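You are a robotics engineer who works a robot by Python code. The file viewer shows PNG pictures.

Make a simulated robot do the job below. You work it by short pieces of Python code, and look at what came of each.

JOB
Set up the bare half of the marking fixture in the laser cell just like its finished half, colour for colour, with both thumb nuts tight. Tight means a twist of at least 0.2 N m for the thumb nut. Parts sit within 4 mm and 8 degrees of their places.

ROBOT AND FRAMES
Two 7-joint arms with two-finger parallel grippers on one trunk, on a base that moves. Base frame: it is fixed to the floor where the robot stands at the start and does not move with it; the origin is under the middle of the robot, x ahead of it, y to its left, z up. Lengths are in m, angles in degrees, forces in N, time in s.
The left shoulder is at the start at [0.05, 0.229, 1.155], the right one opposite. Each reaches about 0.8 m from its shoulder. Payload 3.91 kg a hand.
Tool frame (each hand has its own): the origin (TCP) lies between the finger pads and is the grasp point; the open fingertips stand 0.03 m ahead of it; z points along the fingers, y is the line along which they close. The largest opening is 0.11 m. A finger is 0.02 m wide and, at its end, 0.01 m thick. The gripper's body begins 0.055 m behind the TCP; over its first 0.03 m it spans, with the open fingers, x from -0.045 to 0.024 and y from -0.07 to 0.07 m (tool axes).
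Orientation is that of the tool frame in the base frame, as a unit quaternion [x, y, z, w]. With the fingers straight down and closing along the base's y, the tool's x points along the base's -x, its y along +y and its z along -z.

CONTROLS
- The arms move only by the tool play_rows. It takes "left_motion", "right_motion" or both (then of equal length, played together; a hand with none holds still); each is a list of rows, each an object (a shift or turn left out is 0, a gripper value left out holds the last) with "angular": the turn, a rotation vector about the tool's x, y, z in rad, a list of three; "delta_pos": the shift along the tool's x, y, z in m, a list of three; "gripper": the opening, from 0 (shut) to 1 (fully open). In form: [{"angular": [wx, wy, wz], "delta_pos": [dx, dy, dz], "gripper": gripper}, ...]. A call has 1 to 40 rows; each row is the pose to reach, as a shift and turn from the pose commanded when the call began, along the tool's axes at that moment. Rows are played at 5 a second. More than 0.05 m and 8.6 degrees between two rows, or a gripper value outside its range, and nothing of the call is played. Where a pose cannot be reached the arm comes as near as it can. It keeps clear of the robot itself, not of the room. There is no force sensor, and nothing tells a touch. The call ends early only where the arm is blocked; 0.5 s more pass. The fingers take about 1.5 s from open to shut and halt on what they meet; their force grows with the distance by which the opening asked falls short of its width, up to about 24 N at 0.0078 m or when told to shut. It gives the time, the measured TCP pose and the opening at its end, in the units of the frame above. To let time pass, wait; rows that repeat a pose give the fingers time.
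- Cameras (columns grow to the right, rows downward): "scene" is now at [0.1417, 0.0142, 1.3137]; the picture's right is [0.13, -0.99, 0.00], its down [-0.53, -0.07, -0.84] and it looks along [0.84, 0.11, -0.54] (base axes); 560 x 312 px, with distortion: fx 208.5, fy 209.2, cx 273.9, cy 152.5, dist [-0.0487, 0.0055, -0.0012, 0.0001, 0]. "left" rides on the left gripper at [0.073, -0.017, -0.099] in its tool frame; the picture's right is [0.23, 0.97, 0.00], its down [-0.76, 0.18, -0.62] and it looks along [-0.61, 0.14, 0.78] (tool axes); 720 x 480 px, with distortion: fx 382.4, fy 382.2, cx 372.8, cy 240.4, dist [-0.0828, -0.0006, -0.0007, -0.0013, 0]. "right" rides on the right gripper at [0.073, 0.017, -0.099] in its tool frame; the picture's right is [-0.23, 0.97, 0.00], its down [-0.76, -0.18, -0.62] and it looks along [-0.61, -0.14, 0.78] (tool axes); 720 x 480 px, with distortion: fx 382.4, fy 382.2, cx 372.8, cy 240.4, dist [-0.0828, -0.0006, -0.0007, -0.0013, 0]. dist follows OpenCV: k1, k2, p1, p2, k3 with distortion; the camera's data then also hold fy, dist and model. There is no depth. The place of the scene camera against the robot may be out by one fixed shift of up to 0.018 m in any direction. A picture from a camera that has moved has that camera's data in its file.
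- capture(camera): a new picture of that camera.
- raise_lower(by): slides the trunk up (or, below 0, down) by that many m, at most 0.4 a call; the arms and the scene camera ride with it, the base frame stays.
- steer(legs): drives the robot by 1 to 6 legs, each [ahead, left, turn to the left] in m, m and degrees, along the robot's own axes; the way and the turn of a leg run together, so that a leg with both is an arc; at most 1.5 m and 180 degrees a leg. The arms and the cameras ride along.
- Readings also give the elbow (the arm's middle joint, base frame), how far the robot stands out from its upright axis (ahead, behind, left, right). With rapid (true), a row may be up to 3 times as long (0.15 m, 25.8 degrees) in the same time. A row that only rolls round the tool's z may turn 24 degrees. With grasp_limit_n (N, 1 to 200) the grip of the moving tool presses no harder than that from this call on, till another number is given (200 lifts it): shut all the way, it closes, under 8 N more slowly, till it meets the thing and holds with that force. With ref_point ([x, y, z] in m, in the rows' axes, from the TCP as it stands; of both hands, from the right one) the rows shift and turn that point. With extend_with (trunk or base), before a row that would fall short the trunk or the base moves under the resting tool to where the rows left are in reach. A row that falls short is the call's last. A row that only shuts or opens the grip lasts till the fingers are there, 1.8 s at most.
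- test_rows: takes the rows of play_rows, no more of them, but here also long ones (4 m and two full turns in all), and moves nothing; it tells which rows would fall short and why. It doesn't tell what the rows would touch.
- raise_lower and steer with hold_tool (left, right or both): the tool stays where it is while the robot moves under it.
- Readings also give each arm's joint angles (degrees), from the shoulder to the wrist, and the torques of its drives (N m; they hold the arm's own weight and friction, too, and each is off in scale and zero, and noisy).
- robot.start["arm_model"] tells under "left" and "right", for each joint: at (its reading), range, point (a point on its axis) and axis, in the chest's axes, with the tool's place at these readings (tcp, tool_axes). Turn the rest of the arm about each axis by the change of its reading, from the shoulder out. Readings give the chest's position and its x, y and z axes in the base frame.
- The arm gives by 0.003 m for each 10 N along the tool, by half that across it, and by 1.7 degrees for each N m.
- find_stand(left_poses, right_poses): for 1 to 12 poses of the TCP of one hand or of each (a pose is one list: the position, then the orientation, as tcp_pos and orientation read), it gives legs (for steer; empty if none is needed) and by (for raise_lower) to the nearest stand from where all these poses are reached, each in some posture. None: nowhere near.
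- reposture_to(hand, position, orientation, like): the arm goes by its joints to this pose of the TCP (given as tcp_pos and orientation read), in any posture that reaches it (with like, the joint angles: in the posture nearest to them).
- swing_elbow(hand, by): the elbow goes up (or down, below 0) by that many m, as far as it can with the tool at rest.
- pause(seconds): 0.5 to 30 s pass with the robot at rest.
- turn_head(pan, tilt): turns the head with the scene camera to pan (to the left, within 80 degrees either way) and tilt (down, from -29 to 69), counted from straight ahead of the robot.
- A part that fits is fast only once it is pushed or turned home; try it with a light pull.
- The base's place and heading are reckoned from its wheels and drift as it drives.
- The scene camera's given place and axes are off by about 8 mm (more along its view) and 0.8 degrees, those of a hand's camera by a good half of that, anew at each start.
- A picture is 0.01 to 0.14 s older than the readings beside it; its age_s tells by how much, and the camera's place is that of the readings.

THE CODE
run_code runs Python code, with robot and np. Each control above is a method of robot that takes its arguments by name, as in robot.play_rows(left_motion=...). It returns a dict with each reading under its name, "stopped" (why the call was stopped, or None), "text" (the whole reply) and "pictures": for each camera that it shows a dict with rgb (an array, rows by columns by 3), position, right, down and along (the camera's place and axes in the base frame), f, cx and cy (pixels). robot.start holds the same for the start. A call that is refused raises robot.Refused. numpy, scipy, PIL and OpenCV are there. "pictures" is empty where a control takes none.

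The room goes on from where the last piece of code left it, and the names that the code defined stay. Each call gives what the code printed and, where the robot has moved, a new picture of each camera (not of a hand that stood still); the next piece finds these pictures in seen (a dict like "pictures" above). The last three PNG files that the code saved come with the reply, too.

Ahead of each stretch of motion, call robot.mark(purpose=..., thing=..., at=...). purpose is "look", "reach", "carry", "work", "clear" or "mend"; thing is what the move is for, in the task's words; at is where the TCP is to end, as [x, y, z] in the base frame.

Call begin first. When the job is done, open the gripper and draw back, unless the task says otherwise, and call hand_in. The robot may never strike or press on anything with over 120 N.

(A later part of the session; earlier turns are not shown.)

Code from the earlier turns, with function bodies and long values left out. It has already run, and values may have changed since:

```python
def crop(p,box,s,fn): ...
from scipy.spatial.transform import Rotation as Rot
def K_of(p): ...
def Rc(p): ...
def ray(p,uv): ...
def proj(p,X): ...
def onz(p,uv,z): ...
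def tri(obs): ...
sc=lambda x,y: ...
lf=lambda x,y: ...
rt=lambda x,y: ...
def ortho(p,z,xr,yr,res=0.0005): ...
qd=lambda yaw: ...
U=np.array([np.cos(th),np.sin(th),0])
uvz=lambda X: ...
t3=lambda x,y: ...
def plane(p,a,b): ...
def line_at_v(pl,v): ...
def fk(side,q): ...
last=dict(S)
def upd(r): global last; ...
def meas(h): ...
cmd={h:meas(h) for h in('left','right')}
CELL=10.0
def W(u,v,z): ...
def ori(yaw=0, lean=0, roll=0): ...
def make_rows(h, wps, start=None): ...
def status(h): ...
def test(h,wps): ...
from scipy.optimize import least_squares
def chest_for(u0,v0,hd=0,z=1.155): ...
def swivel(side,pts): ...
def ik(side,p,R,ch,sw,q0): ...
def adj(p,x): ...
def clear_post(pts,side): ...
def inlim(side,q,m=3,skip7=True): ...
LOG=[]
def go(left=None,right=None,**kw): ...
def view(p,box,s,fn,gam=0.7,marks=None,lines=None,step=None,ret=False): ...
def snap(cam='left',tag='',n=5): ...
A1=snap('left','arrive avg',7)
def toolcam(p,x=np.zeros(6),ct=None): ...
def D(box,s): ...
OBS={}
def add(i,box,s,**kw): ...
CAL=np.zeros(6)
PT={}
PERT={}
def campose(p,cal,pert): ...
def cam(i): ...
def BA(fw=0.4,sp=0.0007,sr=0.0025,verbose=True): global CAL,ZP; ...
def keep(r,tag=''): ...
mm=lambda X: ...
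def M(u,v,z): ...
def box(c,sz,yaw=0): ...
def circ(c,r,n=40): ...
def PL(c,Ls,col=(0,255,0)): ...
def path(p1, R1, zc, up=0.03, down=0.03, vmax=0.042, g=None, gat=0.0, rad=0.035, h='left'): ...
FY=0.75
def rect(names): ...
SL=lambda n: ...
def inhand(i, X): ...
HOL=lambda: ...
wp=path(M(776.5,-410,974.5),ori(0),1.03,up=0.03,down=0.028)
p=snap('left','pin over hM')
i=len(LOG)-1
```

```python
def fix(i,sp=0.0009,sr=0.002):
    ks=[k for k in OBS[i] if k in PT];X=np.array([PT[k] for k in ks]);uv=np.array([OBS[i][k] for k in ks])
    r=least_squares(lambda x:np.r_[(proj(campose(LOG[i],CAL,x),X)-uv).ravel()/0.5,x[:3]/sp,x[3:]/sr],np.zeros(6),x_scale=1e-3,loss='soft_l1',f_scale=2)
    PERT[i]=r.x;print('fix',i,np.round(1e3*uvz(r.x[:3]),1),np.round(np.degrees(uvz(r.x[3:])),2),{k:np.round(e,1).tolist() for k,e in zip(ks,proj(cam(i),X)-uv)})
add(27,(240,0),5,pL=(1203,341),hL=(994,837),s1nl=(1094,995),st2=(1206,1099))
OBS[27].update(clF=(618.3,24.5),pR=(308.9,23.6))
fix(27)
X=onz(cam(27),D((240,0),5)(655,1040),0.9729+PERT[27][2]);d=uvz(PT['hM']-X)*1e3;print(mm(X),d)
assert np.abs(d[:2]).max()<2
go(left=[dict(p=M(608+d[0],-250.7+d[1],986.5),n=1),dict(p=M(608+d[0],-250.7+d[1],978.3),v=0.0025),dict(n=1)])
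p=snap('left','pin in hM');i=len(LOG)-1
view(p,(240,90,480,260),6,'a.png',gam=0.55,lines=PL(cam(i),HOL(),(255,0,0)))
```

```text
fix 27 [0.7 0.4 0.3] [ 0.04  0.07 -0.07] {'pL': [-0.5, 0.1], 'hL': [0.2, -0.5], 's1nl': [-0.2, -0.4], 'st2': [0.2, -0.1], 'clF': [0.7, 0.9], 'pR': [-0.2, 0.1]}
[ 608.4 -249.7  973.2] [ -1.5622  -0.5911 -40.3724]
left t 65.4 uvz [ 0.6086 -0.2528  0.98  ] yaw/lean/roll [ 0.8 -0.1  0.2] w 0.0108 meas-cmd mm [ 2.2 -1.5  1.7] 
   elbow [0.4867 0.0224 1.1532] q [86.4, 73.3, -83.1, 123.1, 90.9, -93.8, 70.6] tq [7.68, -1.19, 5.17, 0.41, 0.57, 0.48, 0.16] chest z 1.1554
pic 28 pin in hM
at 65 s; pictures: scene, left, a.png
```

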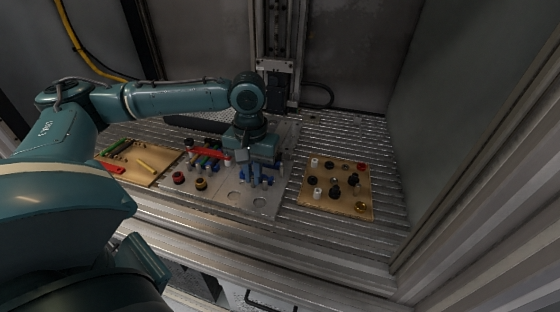

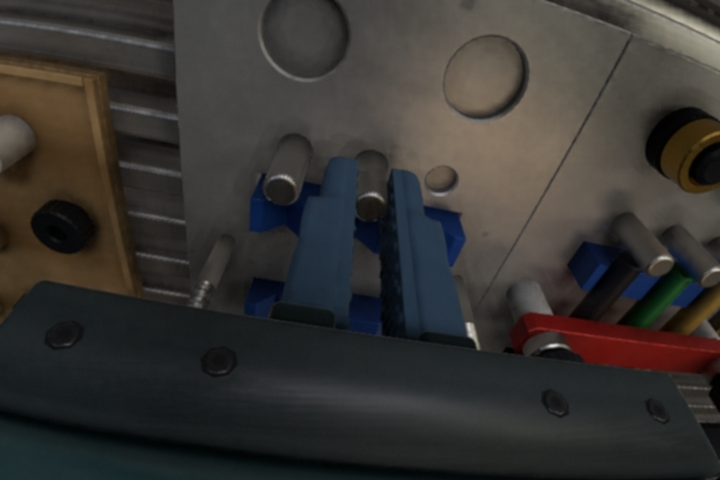

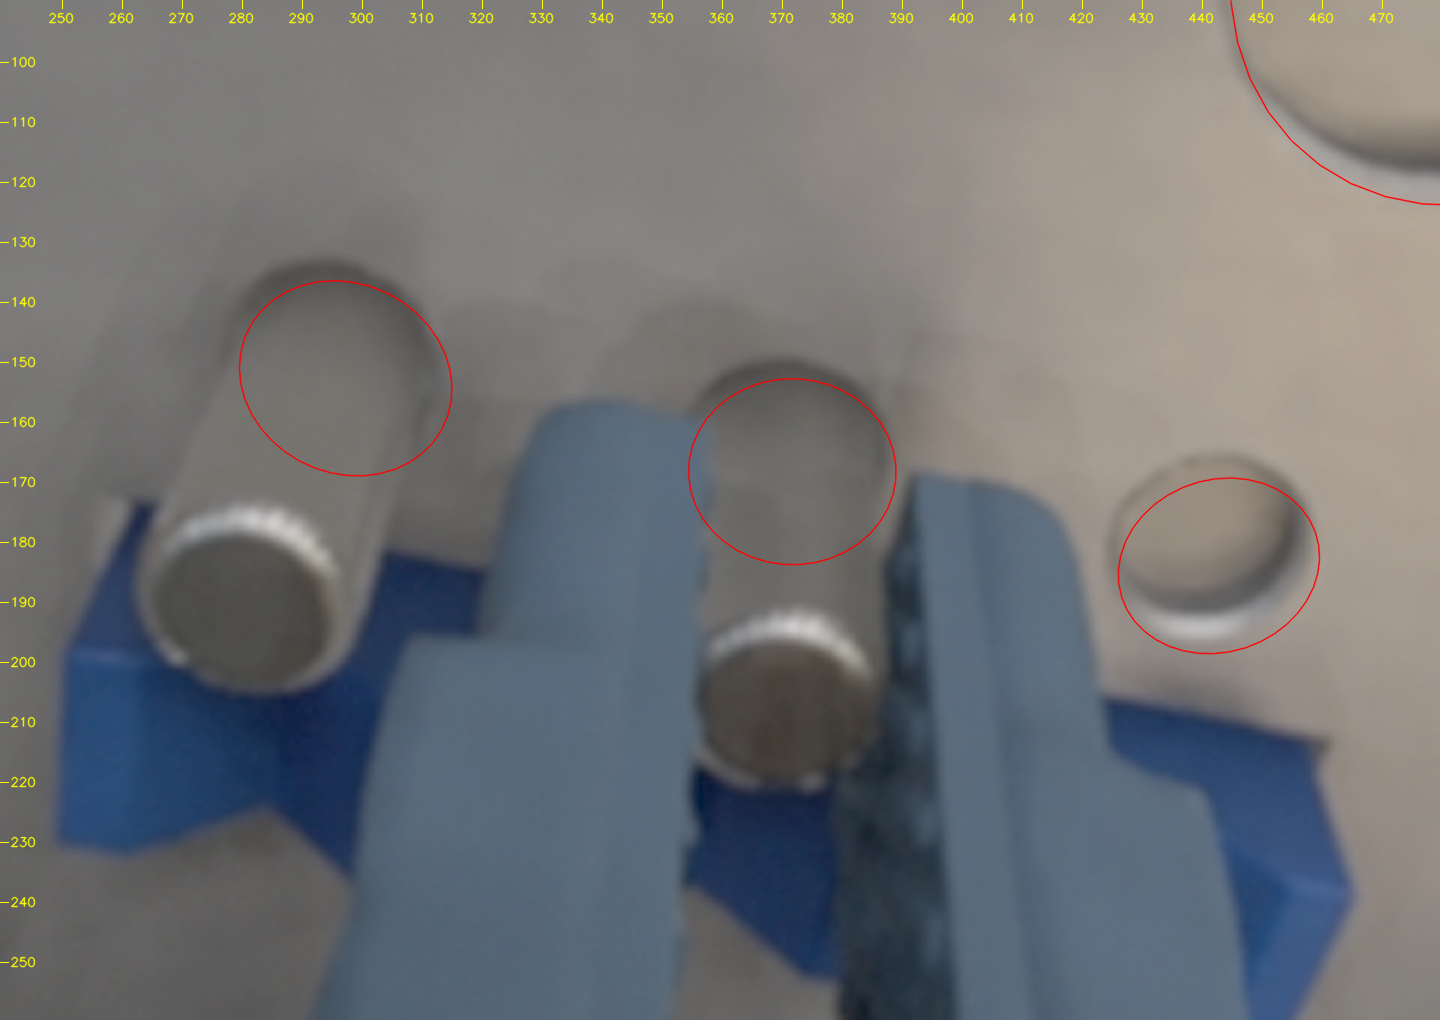

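```python
X3=onz(cam(23),D((40,0),3.2)(143,38),0.9585);print(mm(X3))
pc=uvz(cmd['left'][0])*1e3
robot.mark(purpose='clear',thing='second steel pin',at=M(pc[0],pc[1],1020).tolist())
go(left=[dict(p=M(pc[0]+0.7,pc[1]+0.4,979.3),n=1),dict(g=0.022,n=1)])
tgt=np.r_[X3[:2],0.9745]
robot.mark(purpose='reach',thing='third steel pin',at=tgt.tolist())
wp=path(tgt+[0,0,0.022],ori(0),1.022,up=0.025,down=0.005,g=0.03,gat=0.3);test('left',wp);go(left=wp)
p=snap('left','over p3');i=len(LOG)-1
view(p,(200,0,600,330),3.6,'a.png',gam=0.55,lines=PL(cam(i),[circ(X3,5),circ(X3-[0,0,0.034],6)]))
```

```text
[ 664.4 -491.2  958.5]
left t 66.1 uvz [ 0.6082 -0.2528  0.9799] yaw/lean/roll [ 0.8  0.2 -0. ] w 0.0217 meas-cmd mm [ 1.1 -1.9  0.6] 
   elbow [0.485  0.0244 1.1509] q [86.3, 73.6, -83.0, 123.3, 90.8, -93.3, 70.4] tq [8.21, 0.71, 5.9, -0.81, 0.14, 0.14, 0.06] chest z 1.1554
12 every row is in reach
left t 68.9 uvz [ 0.6658 -0.494   0.9962] yaw/lean/roll [ 0.4 -0.2  0.1] w 0.0296 meas-cmd mm [ 1.4 -2.8 -0.3] 
   elbow [ 0.5942 -0.2012  1.1603] q [90.1, 26.0, -85.1, 86.1, 89.9, -95.2, 80.4] tq [14.97, -0.39, 6.4, -0.57, -0.06, 0.16, 0.06] chest z 1.1586
pic 29 over p3
at 69 s; pictures: scene, left, a.png
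```

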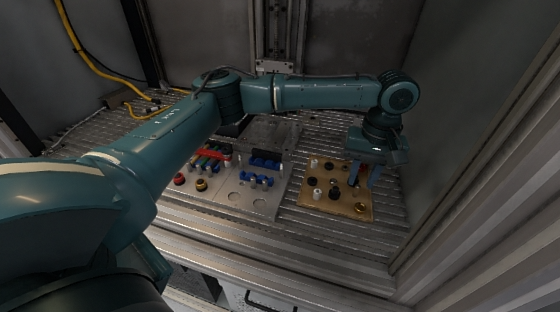

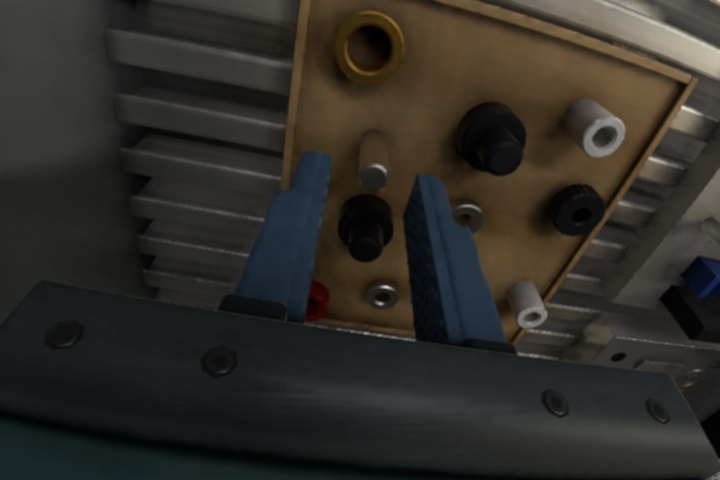

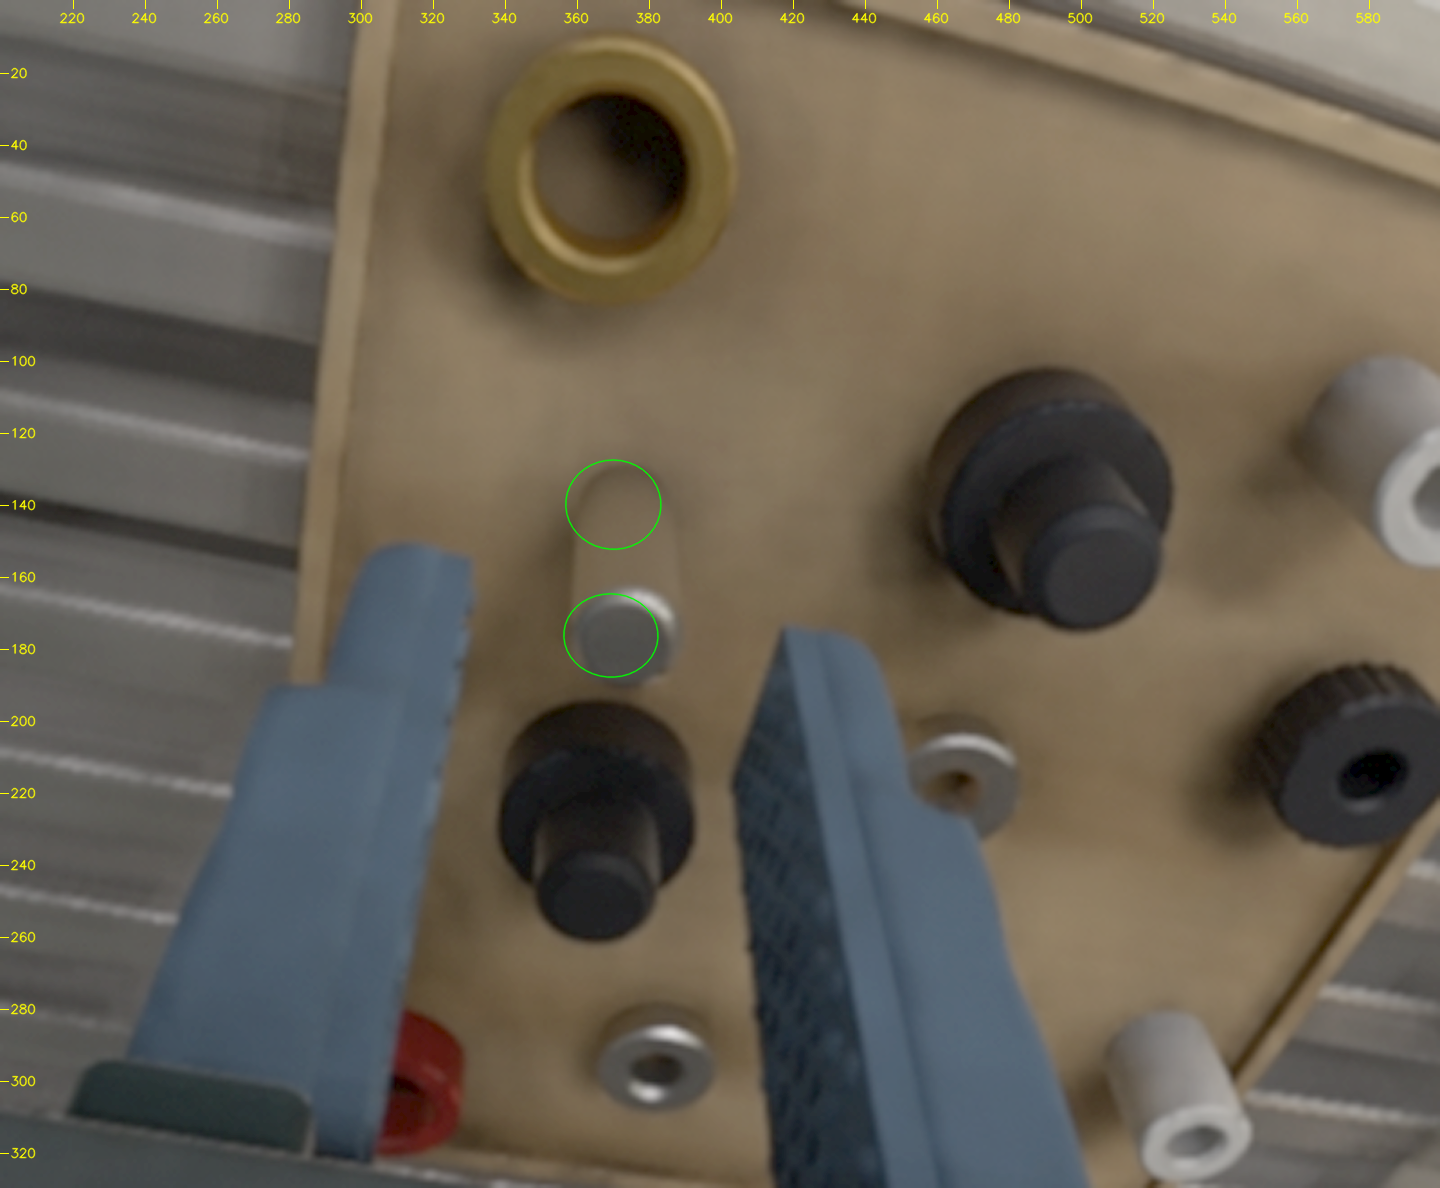

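```python
add(29,(200,0),3.6,gold=(609,172),m1top=(1097,573),m2top=(594,903),wB=(655,1071),nutA=(1373,778),spA=(1195,1142))
OBS[29].update(spB=(604.5,137.7))
add(6,(100,35),5,gold=(238,312),m1top=(637,606))
add(23,(40,0),3.2,p3top=(143,38));add(29,(200,0),3.6,p3top=(624,640))
BA(verbose=False)
for k in['nutA','nutB','spA','spB','wA','wB','m1top','m2top','red','gold','p3top','hR','hM','hL','pR','pL']: print(k,mm(PT[k]))
PERT29=PERT[29].copy()
c0=campose(LOG[29],CAL,np.zeros(6));X3=onz(c0,D((200,0),3.6)(624,640),0.9585);print(mm(X3))
go(left=[dict(p=np.r_[X3[:2],0.990],n=1),dict(p=np.r_[X3[:2],0.9745],v=0.006),dict(g=0.0,n=1)],grasp_limit_n=16)
assert 0.008<last['left_width']<0.014
robot.mark(purpose='carry',thing='third steel pin',at=M(606,-220.6,979).tolist())
go(left=path(M(605.8,-220.7,989),ori(FY),1.032,up=0.035,down=0.035))
p=snap('left','pin over hL');i=len(LOG)-1
view(p,(200,0,500,260),5,'a.png',gam=0.55,lines=PL(cam(i),HOL(),(255,0,0))+PL(cam(i),[circ(M(606.0,-220.4,972.8),5),circ(M(606.0,-220.4,938.8),6)]))
view(p,(200,0,500,260),5,'b.png',gam=0.55)
```

```text
CAL mm [-3.4755  2.1874  7.1632] deg [ 0.1914  0.0782 -0.1363] sd [0.3927 0.3147 0.4689] [0.1446 0.1054 0.0795] plate [0.9332 0.0003 0.0001] 0.0007088731669381601
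finger res [-1.5 -0.1 -0.3  1.2  0.2 -0.6 -0.3  1.4  0.1 -0.6  1.3 -0.2 -1.3 -0.8  2.2  0.4 -1.6 -0.7  2.9  1. ]
6 rms 0.44 pert [0.4 0.8 0.7] [-0.06 -0.   -0.07] {'studR': [-0.8, 1.5]}
7 rms 0.46 pert [ 0.3 -0.6 -2.7] [ 0.25 -0.04  0.21] {'vb1fl': [-0.1, -1.3]}
8 rms 0.33 pert [-0.6 -0.9  0.4] [-0.39  0.03 -0.02] {}
9 rms 0.35 pert [ 0.7  0.6 -0.2] [ 0.04  0.   -0.08] {}
10 rms 0.14 pert [0.1 0.4 0.2] [ 0.02 -0.04  0.06] {}
12 rms 0.42 pert [ 0.4  0.2 -0.1] [-0.04 -0.14 -0.08] {'cBR': [0.1, -1.3]}
14 rms 0.26 pert [-0.4 -0.1  0.7] [-0.01  0.02  0.1 ] {}
15 rms 0.31 pert [ 0.9  0.2 -0.6] [-0.04 -0.04  0.15] {}
16 rms 0.51 pert [-0.2  0.8 -0.7] [-0.1  -0.06  0.02] {'s1fl': [-0.1, -1.6]}
18 rms 0.32 pert [-0.8 -1.4  0.1] [ 0.1   0.01 -0.17] {}
19 rms 0.18 pert [-0.4 -0.9  1. ] [ 0.04  0.03 -0.06] {}
20 rms 0.13 pert [-0.2 -0.8  0.1] [-0.02  0.01  0.01] {}
21 rms 0.42 pert [-0.1  0.2  0. ] [-0.02 -0.07  0.  ] {'spA': [0.6, -1.3]}
23 rms 0.26 pert [-0.6  0.5 -0. ] [ 0.1   0.03 -0.03] {}
24 rms 0.18 pert [-0.7  0.  -0.8] [ 0.12  0.19 -0.1 ] {}
26 rms 0.34 pert [0.9 0.4 0.5] [-0.12 -0.04  0.05] {}
27 rms 0.24 pert [0.6 0.3 0.3] [ 0.05  0.05 -0.07] {}
29 rms 0.24 pert [-0.3 -0.3 -0.1] [0.01 0.04 0.08] {}
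nutA [ 671.2 -383.8  938. ]
nutB [ 744.1 -419.   938.2]
spA [ 737.6 -378.2  945.3]
spB [ 630.4 -401.8  945.7]
wA [ 692.5 -436.5  930. ]
wB [ 756.2 -463.   930.4]
m1top [ 647.5 -440.9  951.9]
m2top [ 704.4 -484.3  953.2]
red [ 769.5 -505.6  935.3]
gold [ 623.8 -501.3  935.3]
p3top [ 663.9 -490.2  959.4]
hR [ 607.1 -280.1  933.1]
hM [ 606.6 -250.4  933.2]
hL [ 606.3 -220.4  933.2]
pR [ 564.7 -282.9  933.1]
pL [ 563.8 -219.2  933.1]
[ 664.6 -489.7  958.5]
left t 71.5 uvz [ 0.6654 -0.491   0.9761] yaw/lean/roll [ 0.4 -0.2  0.1] w 0.011 meas-cmd mm [ 0.9 -1.3  1.6] 
   elbow [ 0.5959 -0.203   1.1512] q [87.9, 26.5, -85.9, 86.6, 88.1, -93.3, 80.3] tq [15.3, -0.33, 6.52, -0.13, 0.06, 0.11, 0.14] chest z 1.1586
left t 74.5 uvz [ 0.6065 -0.2227  0.9876] yaw/lean/roll [0.8 0.  0.2] w 0.011 meas-cmd mm [ 0.7 -2.  -1.4] 
   elbow [0.4627 0.0399 1.1558] q [84.1, 78.9, -79.6, 124.0, 91.5, -94.6, 65.8] tq [7.65, 0.9, 5.91, -0.33, 0.04, 0.12, 0.1] chest z 1.1601
pic 30 pin over hL
at 75 s; pictures: scene, left, a.png, b.png
```

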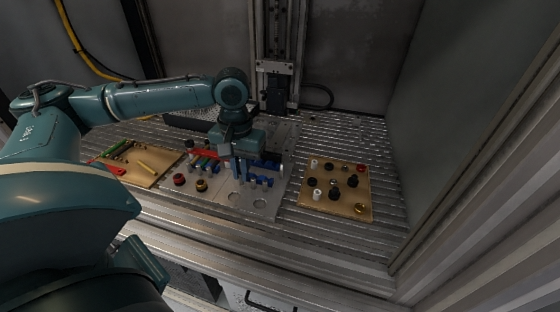

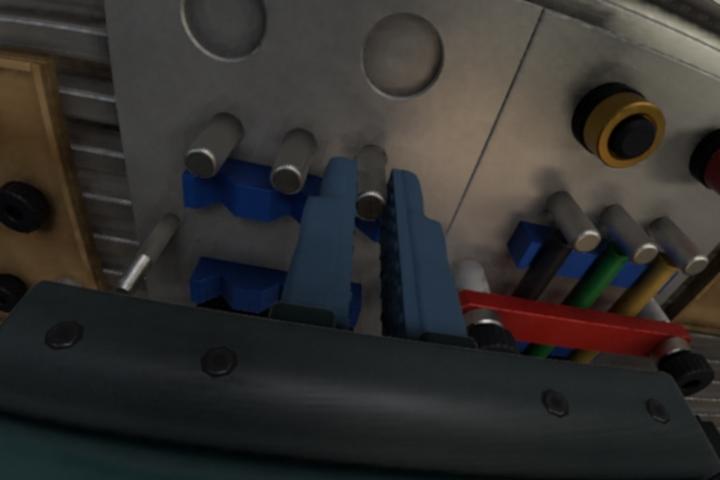

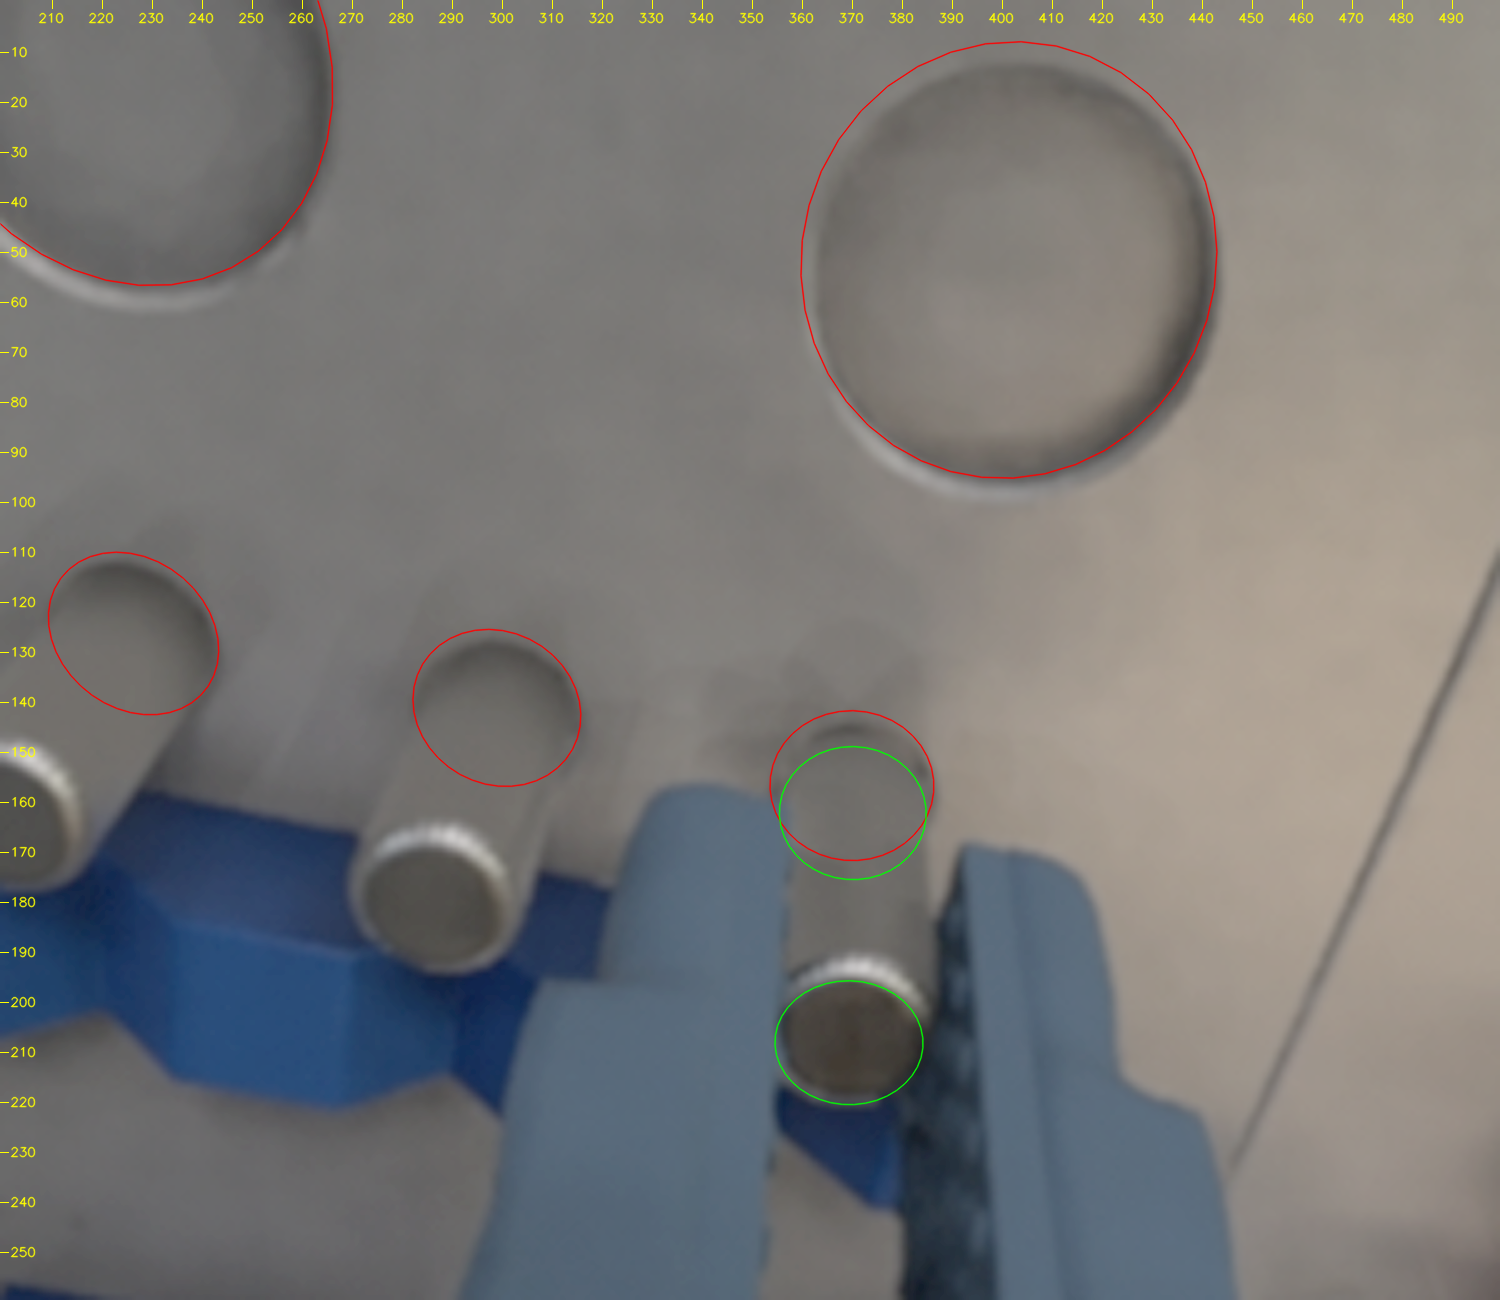

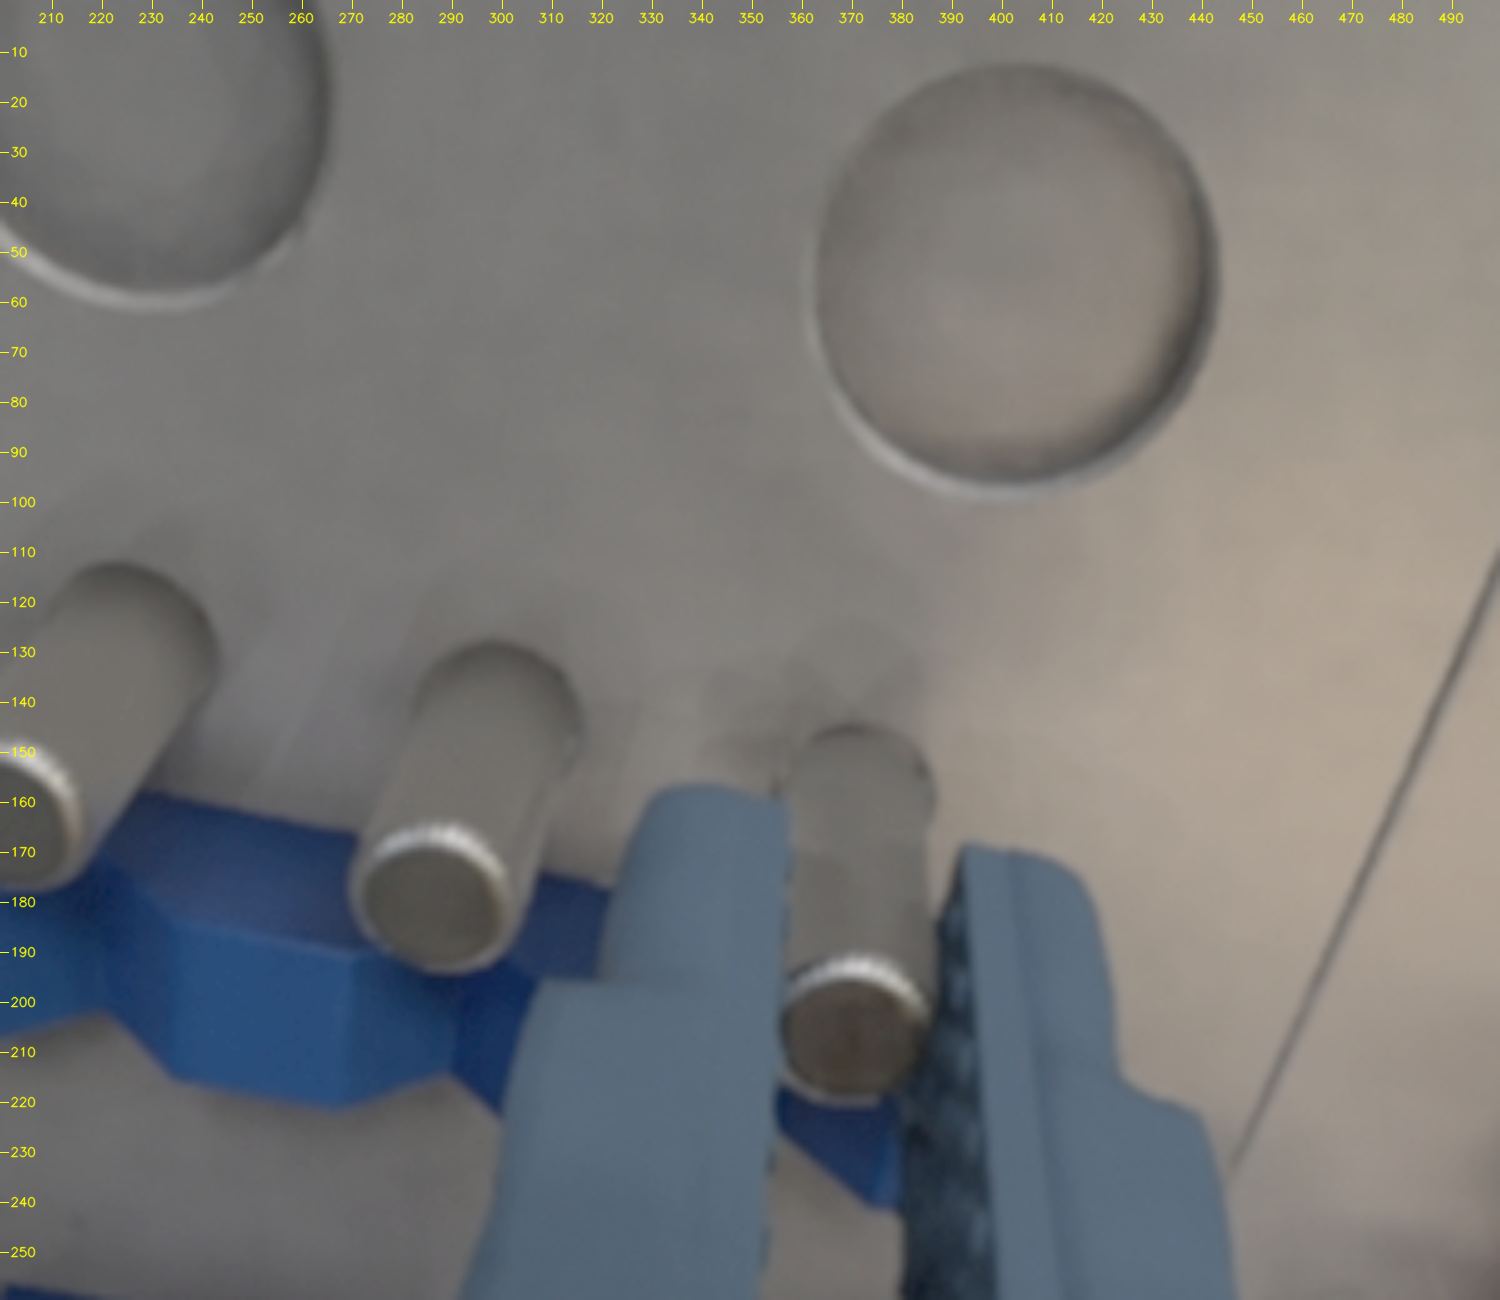

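```python
add(30,(200,0),5,pL=(1012,281))
OBS[30].update(clF=(543,9),fp1=(588.5,241),fp2=(646,254),fp3=(697,266),goldtop=(638,139.5))
add(30,(200,0),5,bpM=(432,915))
add(27,(240,0),5,bpR=(232,868));add(28,(240,90),6,bpR=(243,611))
p=LOG[30];view(p,(530,0,720,290),4,'a.png',marks=[OBS[30][k] for k in OBS[30]])
fix(30)
f=D((200,0),5)
for dz in(-1,0):
  X=onz(cam(30),f(852,1037),0.9735+dz/1e3+PERT[30][2]);print(mm(X),uvz(PT['hL']-X)*1e3)
print(mm(onz(cam(30),f(432,915),0.9635)),mm(onz(cam(27),OBS[27]['bpR'],0.9635)))
```

```text
fix 30 [-0.6 -0.6 -0.2] [ 0.01  0.04 -0.09] {'pL': [0.2, 0.4], 'clF': [1.8, -0.8], 'fp1': [-0.5, 0.7], 'fp2': [0.2, 0.3], 'fp3': [0.0, -0.1], 'goldtop': [-2.9, -0.6]}
[ 605.  -220.9  972.3] [  1.3642   0.4241 -39.1418]
[ 604.3 -221.   973.3] [  2.0016   0.5725 -40.1418]
[ 607.8 -250.5  963.5] [ 607.8 -280.1  963.5]
at 75 s; pictures: a.png
```

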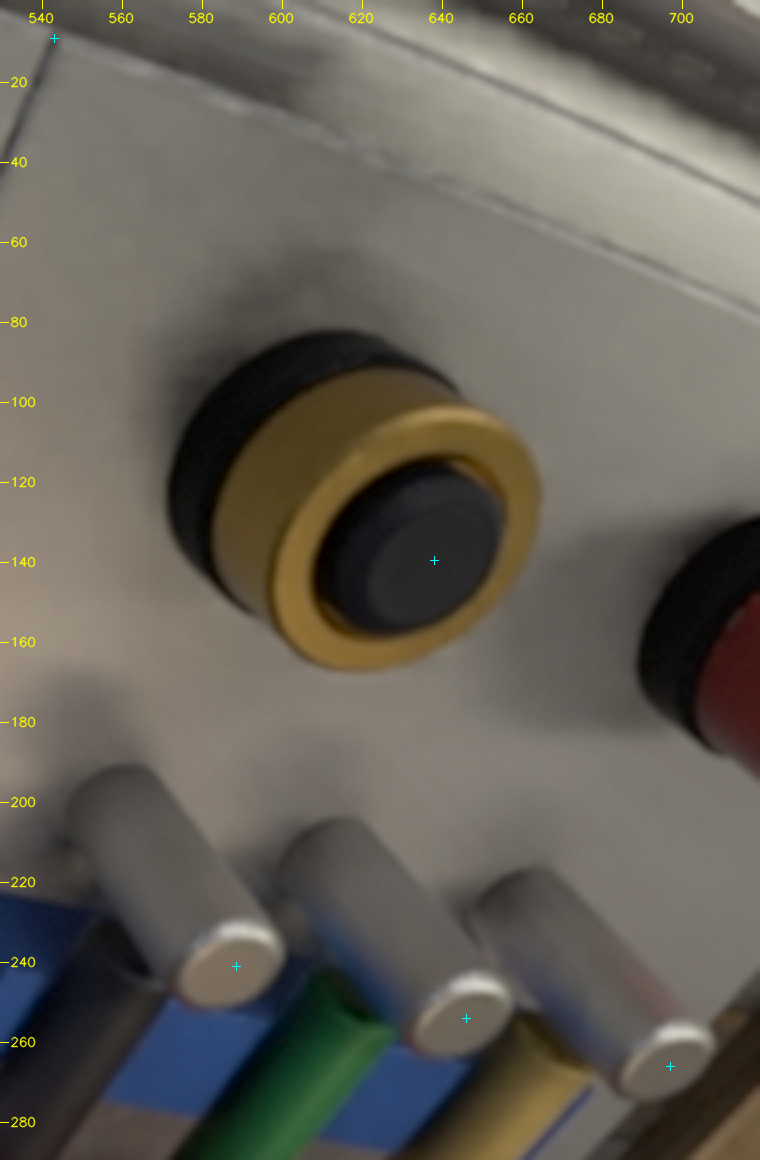

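```python
go(left=[dict(p=M(607.3,-220.3,987),n=1),dict(p=M(607.3,-220.3,979),v=0.0025),dict(n=1)])
p=snap('left','pin in hL');i=len(LOG)-1
view(p,(160,60,460,260),5,'a.png',gam=0.55,lines=PL(cam(i),HOL(),(255,0,0)))
```

```text
left t 75.9 uvz [ 0.6084 -0.2221  0.9795] yaw/lean/roll [0.8 0.  0.3] w 0.011 meas-cmd mm [ 1.1 -1.8  0.5] 
   elbow [0.4638 0.0362 1.1564] q [82.8, 78.7, -80.3, 123.5, 90.2, -93.3, 65.5] tq [7.73, 0.02, 5.65, -0.34, 0.1, 0.26, 0.15] chest z 1.1601
pic 31 pin in hL
at 76 s; pictures: scene, left, a.png
```

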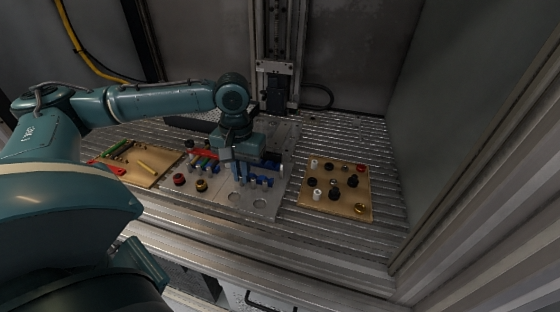

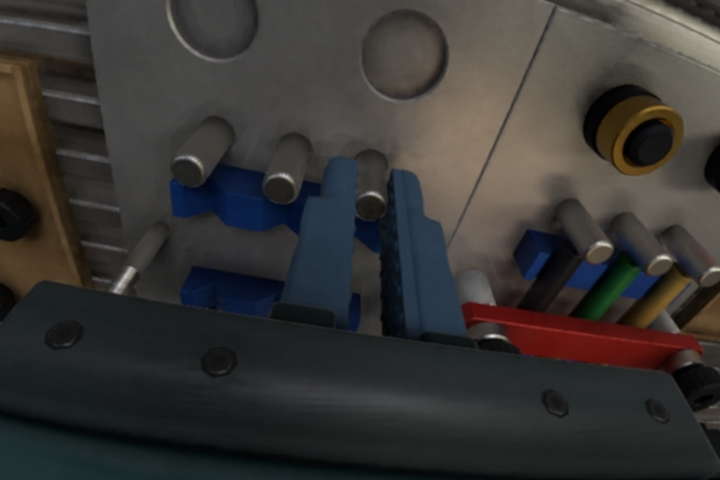

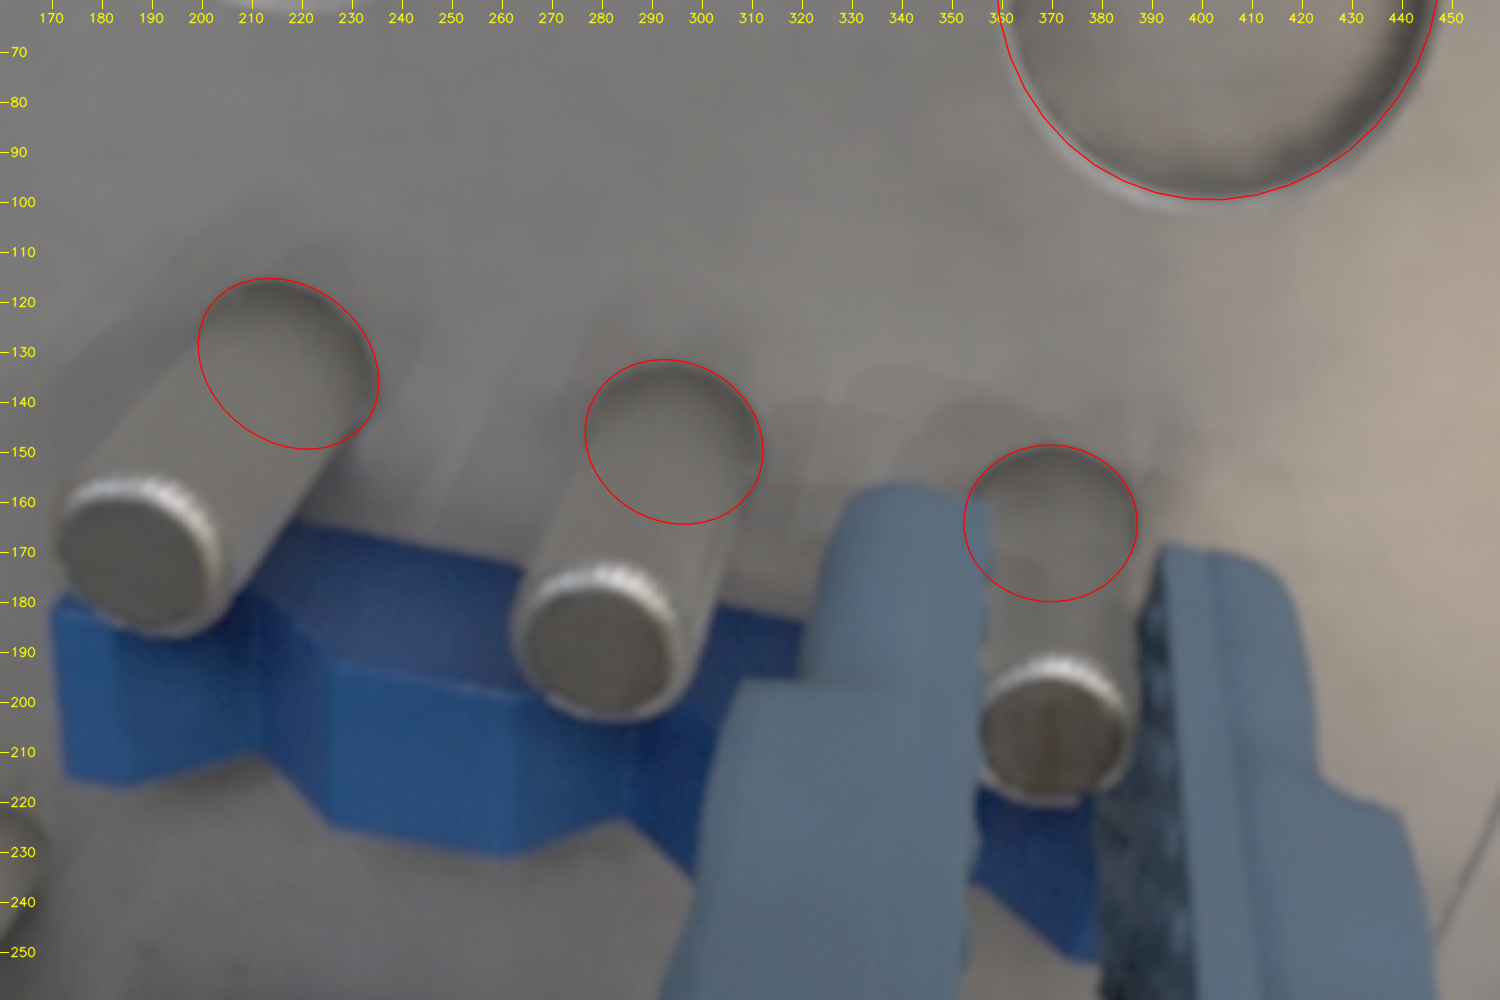

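```python
tc=toolcam(A1,CAL)
def onx(c,uv,x):
    d=ray(c,uv);return c['position']+d*(x-c['position'][0])/d[0]
p=LOG[26];view(p,(220,140,520,360),5,'a.png',gam=0.5)
f=D((270,100),6)
for a in[(400,340),(300,312),(215,370),(170,547),(80,550),(0,740),(860,437),(1000,470),(1060,725),(1160,765)]: print(a,np.round(1e3*onx(tc,f(*a),0.0098),1))
for a in[(245,300),(228,312),(295,305),(497,340),(452,337),(507,350)]: print(a,np.round(1e3*onx(tc,a,0.0098),1))
# grooves in the held block, picture 19 (front face u=621)
def onu(c,uv,u):
    d=ray(c,uv);return c['position']+d*(u/1e3-c['position']@U)/(d@U)
f=D((180,0),4)
for a in[(255,650),(318,657),(434,640),(506,697),(681,735),(776,711),(866,774),(1024,804),(1100,780),(1197,843),(1246,848)]: print(a,mm(onu(cam(19),f(*a),621.1)))
# finished rods in pictures 7 and 8
add(8,(130,0),3.2,gN=(908,700),gF=(553,806),yN=(938,797),yF=(603,890),kN=(868,588))
add(7,(150,0),3.3,gN=(1466,693),gF=(1140,950))
for k in('gN','gF'): X,e=tri([(cam(7),OBS[7][k]),(cam(8),OBS[8][k])]);print(k,mm(X),e)
for k in('gN','gF','yN','yF','kN'):
    print(k,mm(onz(cam(8),OBS[8][k],0.9485)));OBS[8].pop(k);OBS[7].pop(k,0)
```

```text
(400, 340) [  9.8 -13.8  29. ]
(300, 312) [  9.8 -19.7  29.9]
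(215, 370) [  9.8 -23.3  20.9]
(170, 547) [  9.8 -22.8   2.5]
(80, 550) [  9.8 -26.8   0.7]
(0, 740) [  9.8 -27.2 -14.7]
(860, 437) [ 9.8 13.7 29.3]
(1000, 470) [ 9.8 22.5 29. ]
(1060, 725) [ 9.8 22.   2.5]
(1160, 765) [ 9.8 27.1  0.7]
(245, 300) [  9.8 -26.6 -40.6]
(228, 312) [  9.8 -28.9 -44.2]
(295, 305) [  9.8 -16.9 -39.8]
(497, 340) [  9.8  27.1 -40.8]
(452, 337) [  9.8  16.4 -41.8]
(507, 350) [  9.8  28.8 -43.2]
(255, 650) [ 621.1 -293.9  962.7]
(318, 657) [ 621.1 -289.2  961.7]
(434, 640) [ 621.1 -281.1  954.9]
(506, 697) [ 621.1 -274.   961.7]
(681, 735) [ 621.1 -259.5  961.8]
(776, 711) [ 621.1 -251.5  954.2]
(866, 774) [ 621.1 -243.7  961.6]
(1024, 804) [ 621.1 -229.5  960.8]
(1100, 780) [ 621.1 -221.2  953.5]
(1197, 843) [ 621.1 -213.4  960.8]
(1246, 848) [ 621.1 -208.4  959.7]
gN [613.7 -98.3 948.4] [array([ 0.3, -0.3]), array([-0.4,  0.2])]
gF [701.9 -97.9 951.7] [array([ 0. , -0.1]), array([-0.1,  0. ])]
gN [613.4 -98.5 948.5]
gF [703.4 -95.6 948.5]
yN [613.9 -68.6 948.5]
yF [703.2 -66.  948.5]
kN [ 614.  -129.2  948.5]
at 76 s; pictures: a.png
```

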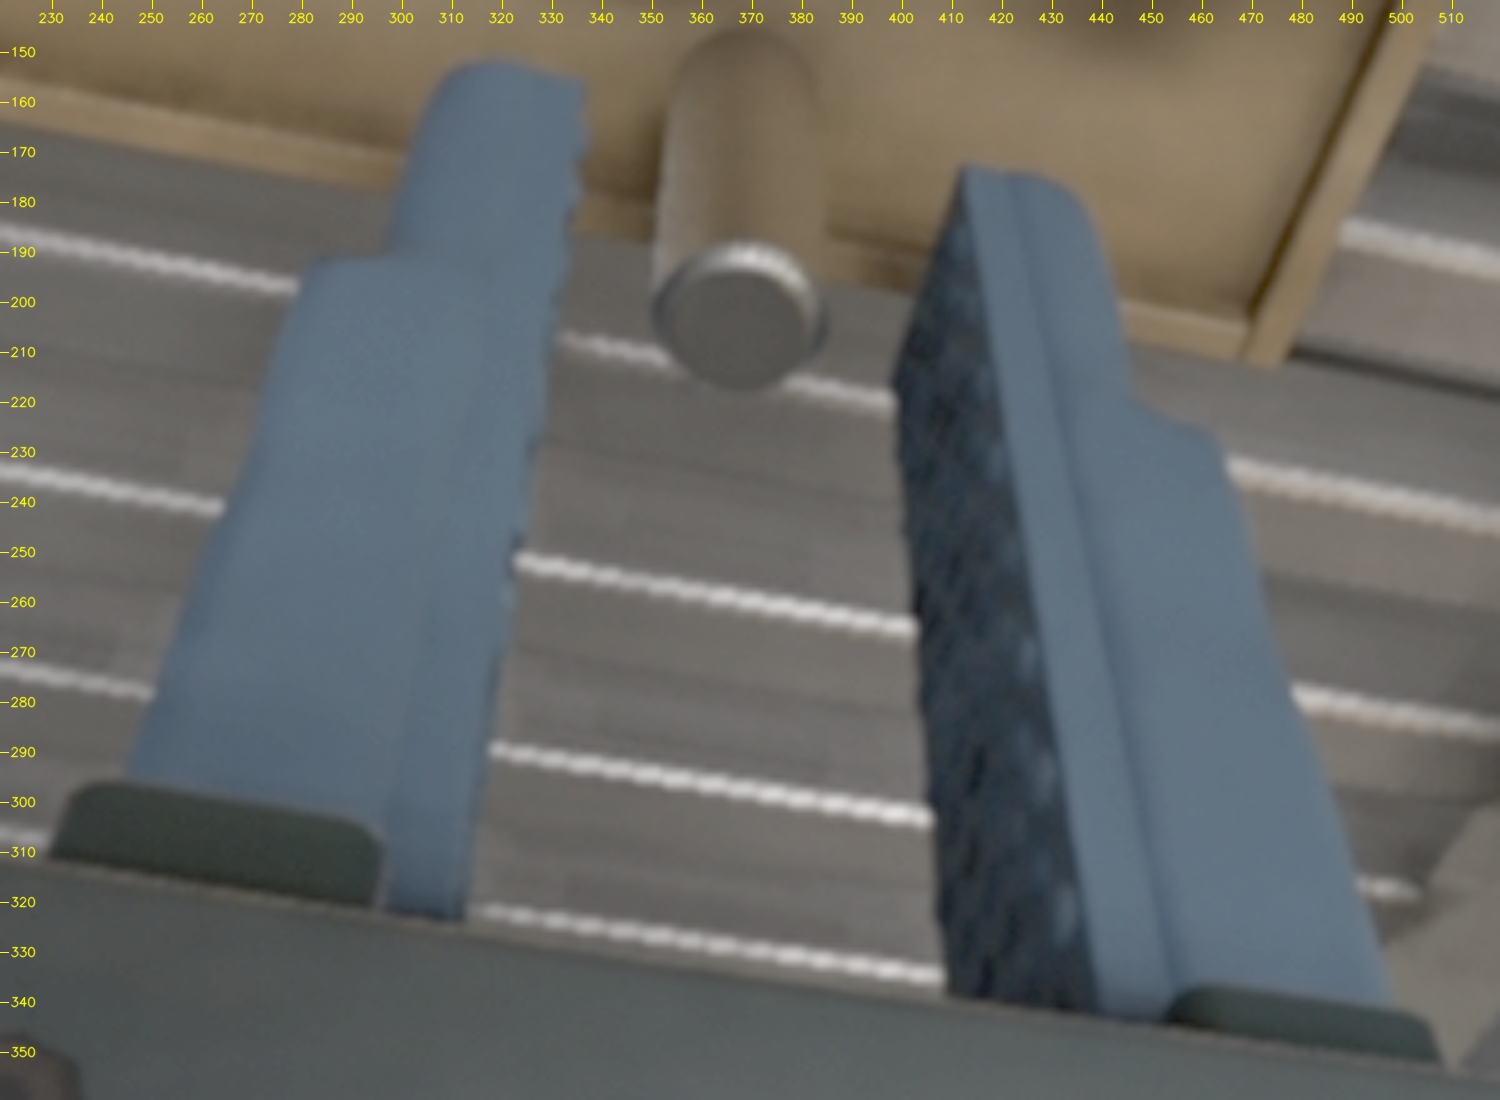

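```python
robot.mark(purpose='clear',thing='third steel pin',at=M(607.3,-220.3,1020).tolist())
go(left=[dict(g=0.022,n=1)])
robot.mark(purpose='reach',thing='yellow rod',at=M(581.9,56.7,957).tolist())
wp=path(M(581.9,56.7,980),ori(74.5),1.04,up=0.04,down=0.015,g=0.03,gat=0.2);test('left',wp);go(left=wp)
p=snap('left','over yellow');i=len(LOG)-1
def rodl(c,yaw,L=88,r=6):
    R=Rot.from_euler('z',CELL+yaw,degrees=True);t=np.linspace(0,2*np.pi,30)
    ring=lambda s:np.array(c)+R.apply(np.c_[np.full(30,s*L/2),r*np.cos(t),r*np.sin(t)])/1e3
    return [ring(-1),ring(1)]+[np.array(c)+R.apply(np.c_[np.linspace(-L/2,L/2,8),np.full(8,s*r),np.zeros(8)])/1e3 for s in(-1,1)]
view(p,(250,0,500,300),4.5,'a.png',gam=0.55,lines=PL(cam(i),rodl(M(581.9,56.7,930.5),74.5)))
```

```text
left t 76.5 uvz [ 0.6084 -0.2224  0.9794] yaw/lean/roll [0.8 0.  0.1] w 0.022 meas-cmd mm [ 1.1 -2.1  0.4] 
   elbow [0.4629 0.0389 1.1525] q [82.8, 78.8, -80.2, 123.6, 90.3, -93.1, 65.4] tq [7.89, 0.27, 5.67, -0.58, 0.01, -0.02, 0.18] chest z 1.1601
15 every row is in reach
left t 79.9 uvz [0.5822 0.0549 0.9803] yaw/lean/roll [74.6  0.1  0.2] w 0.03 meas-cmd mm [ 0.3 -1.8  0.3] 
   elbow [0.2844 0.0944 1.1623] q [88.2, 113.7, -86.6, 105.1, 91.1, -91.7, 86.0] tq [0.9, 0.47, 6.68, 0.04, 0.06, 0.09, 0.08] chest z 1.1582
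pic 32 over yellow
at 80 s; pictures: scene, left, a.png
```

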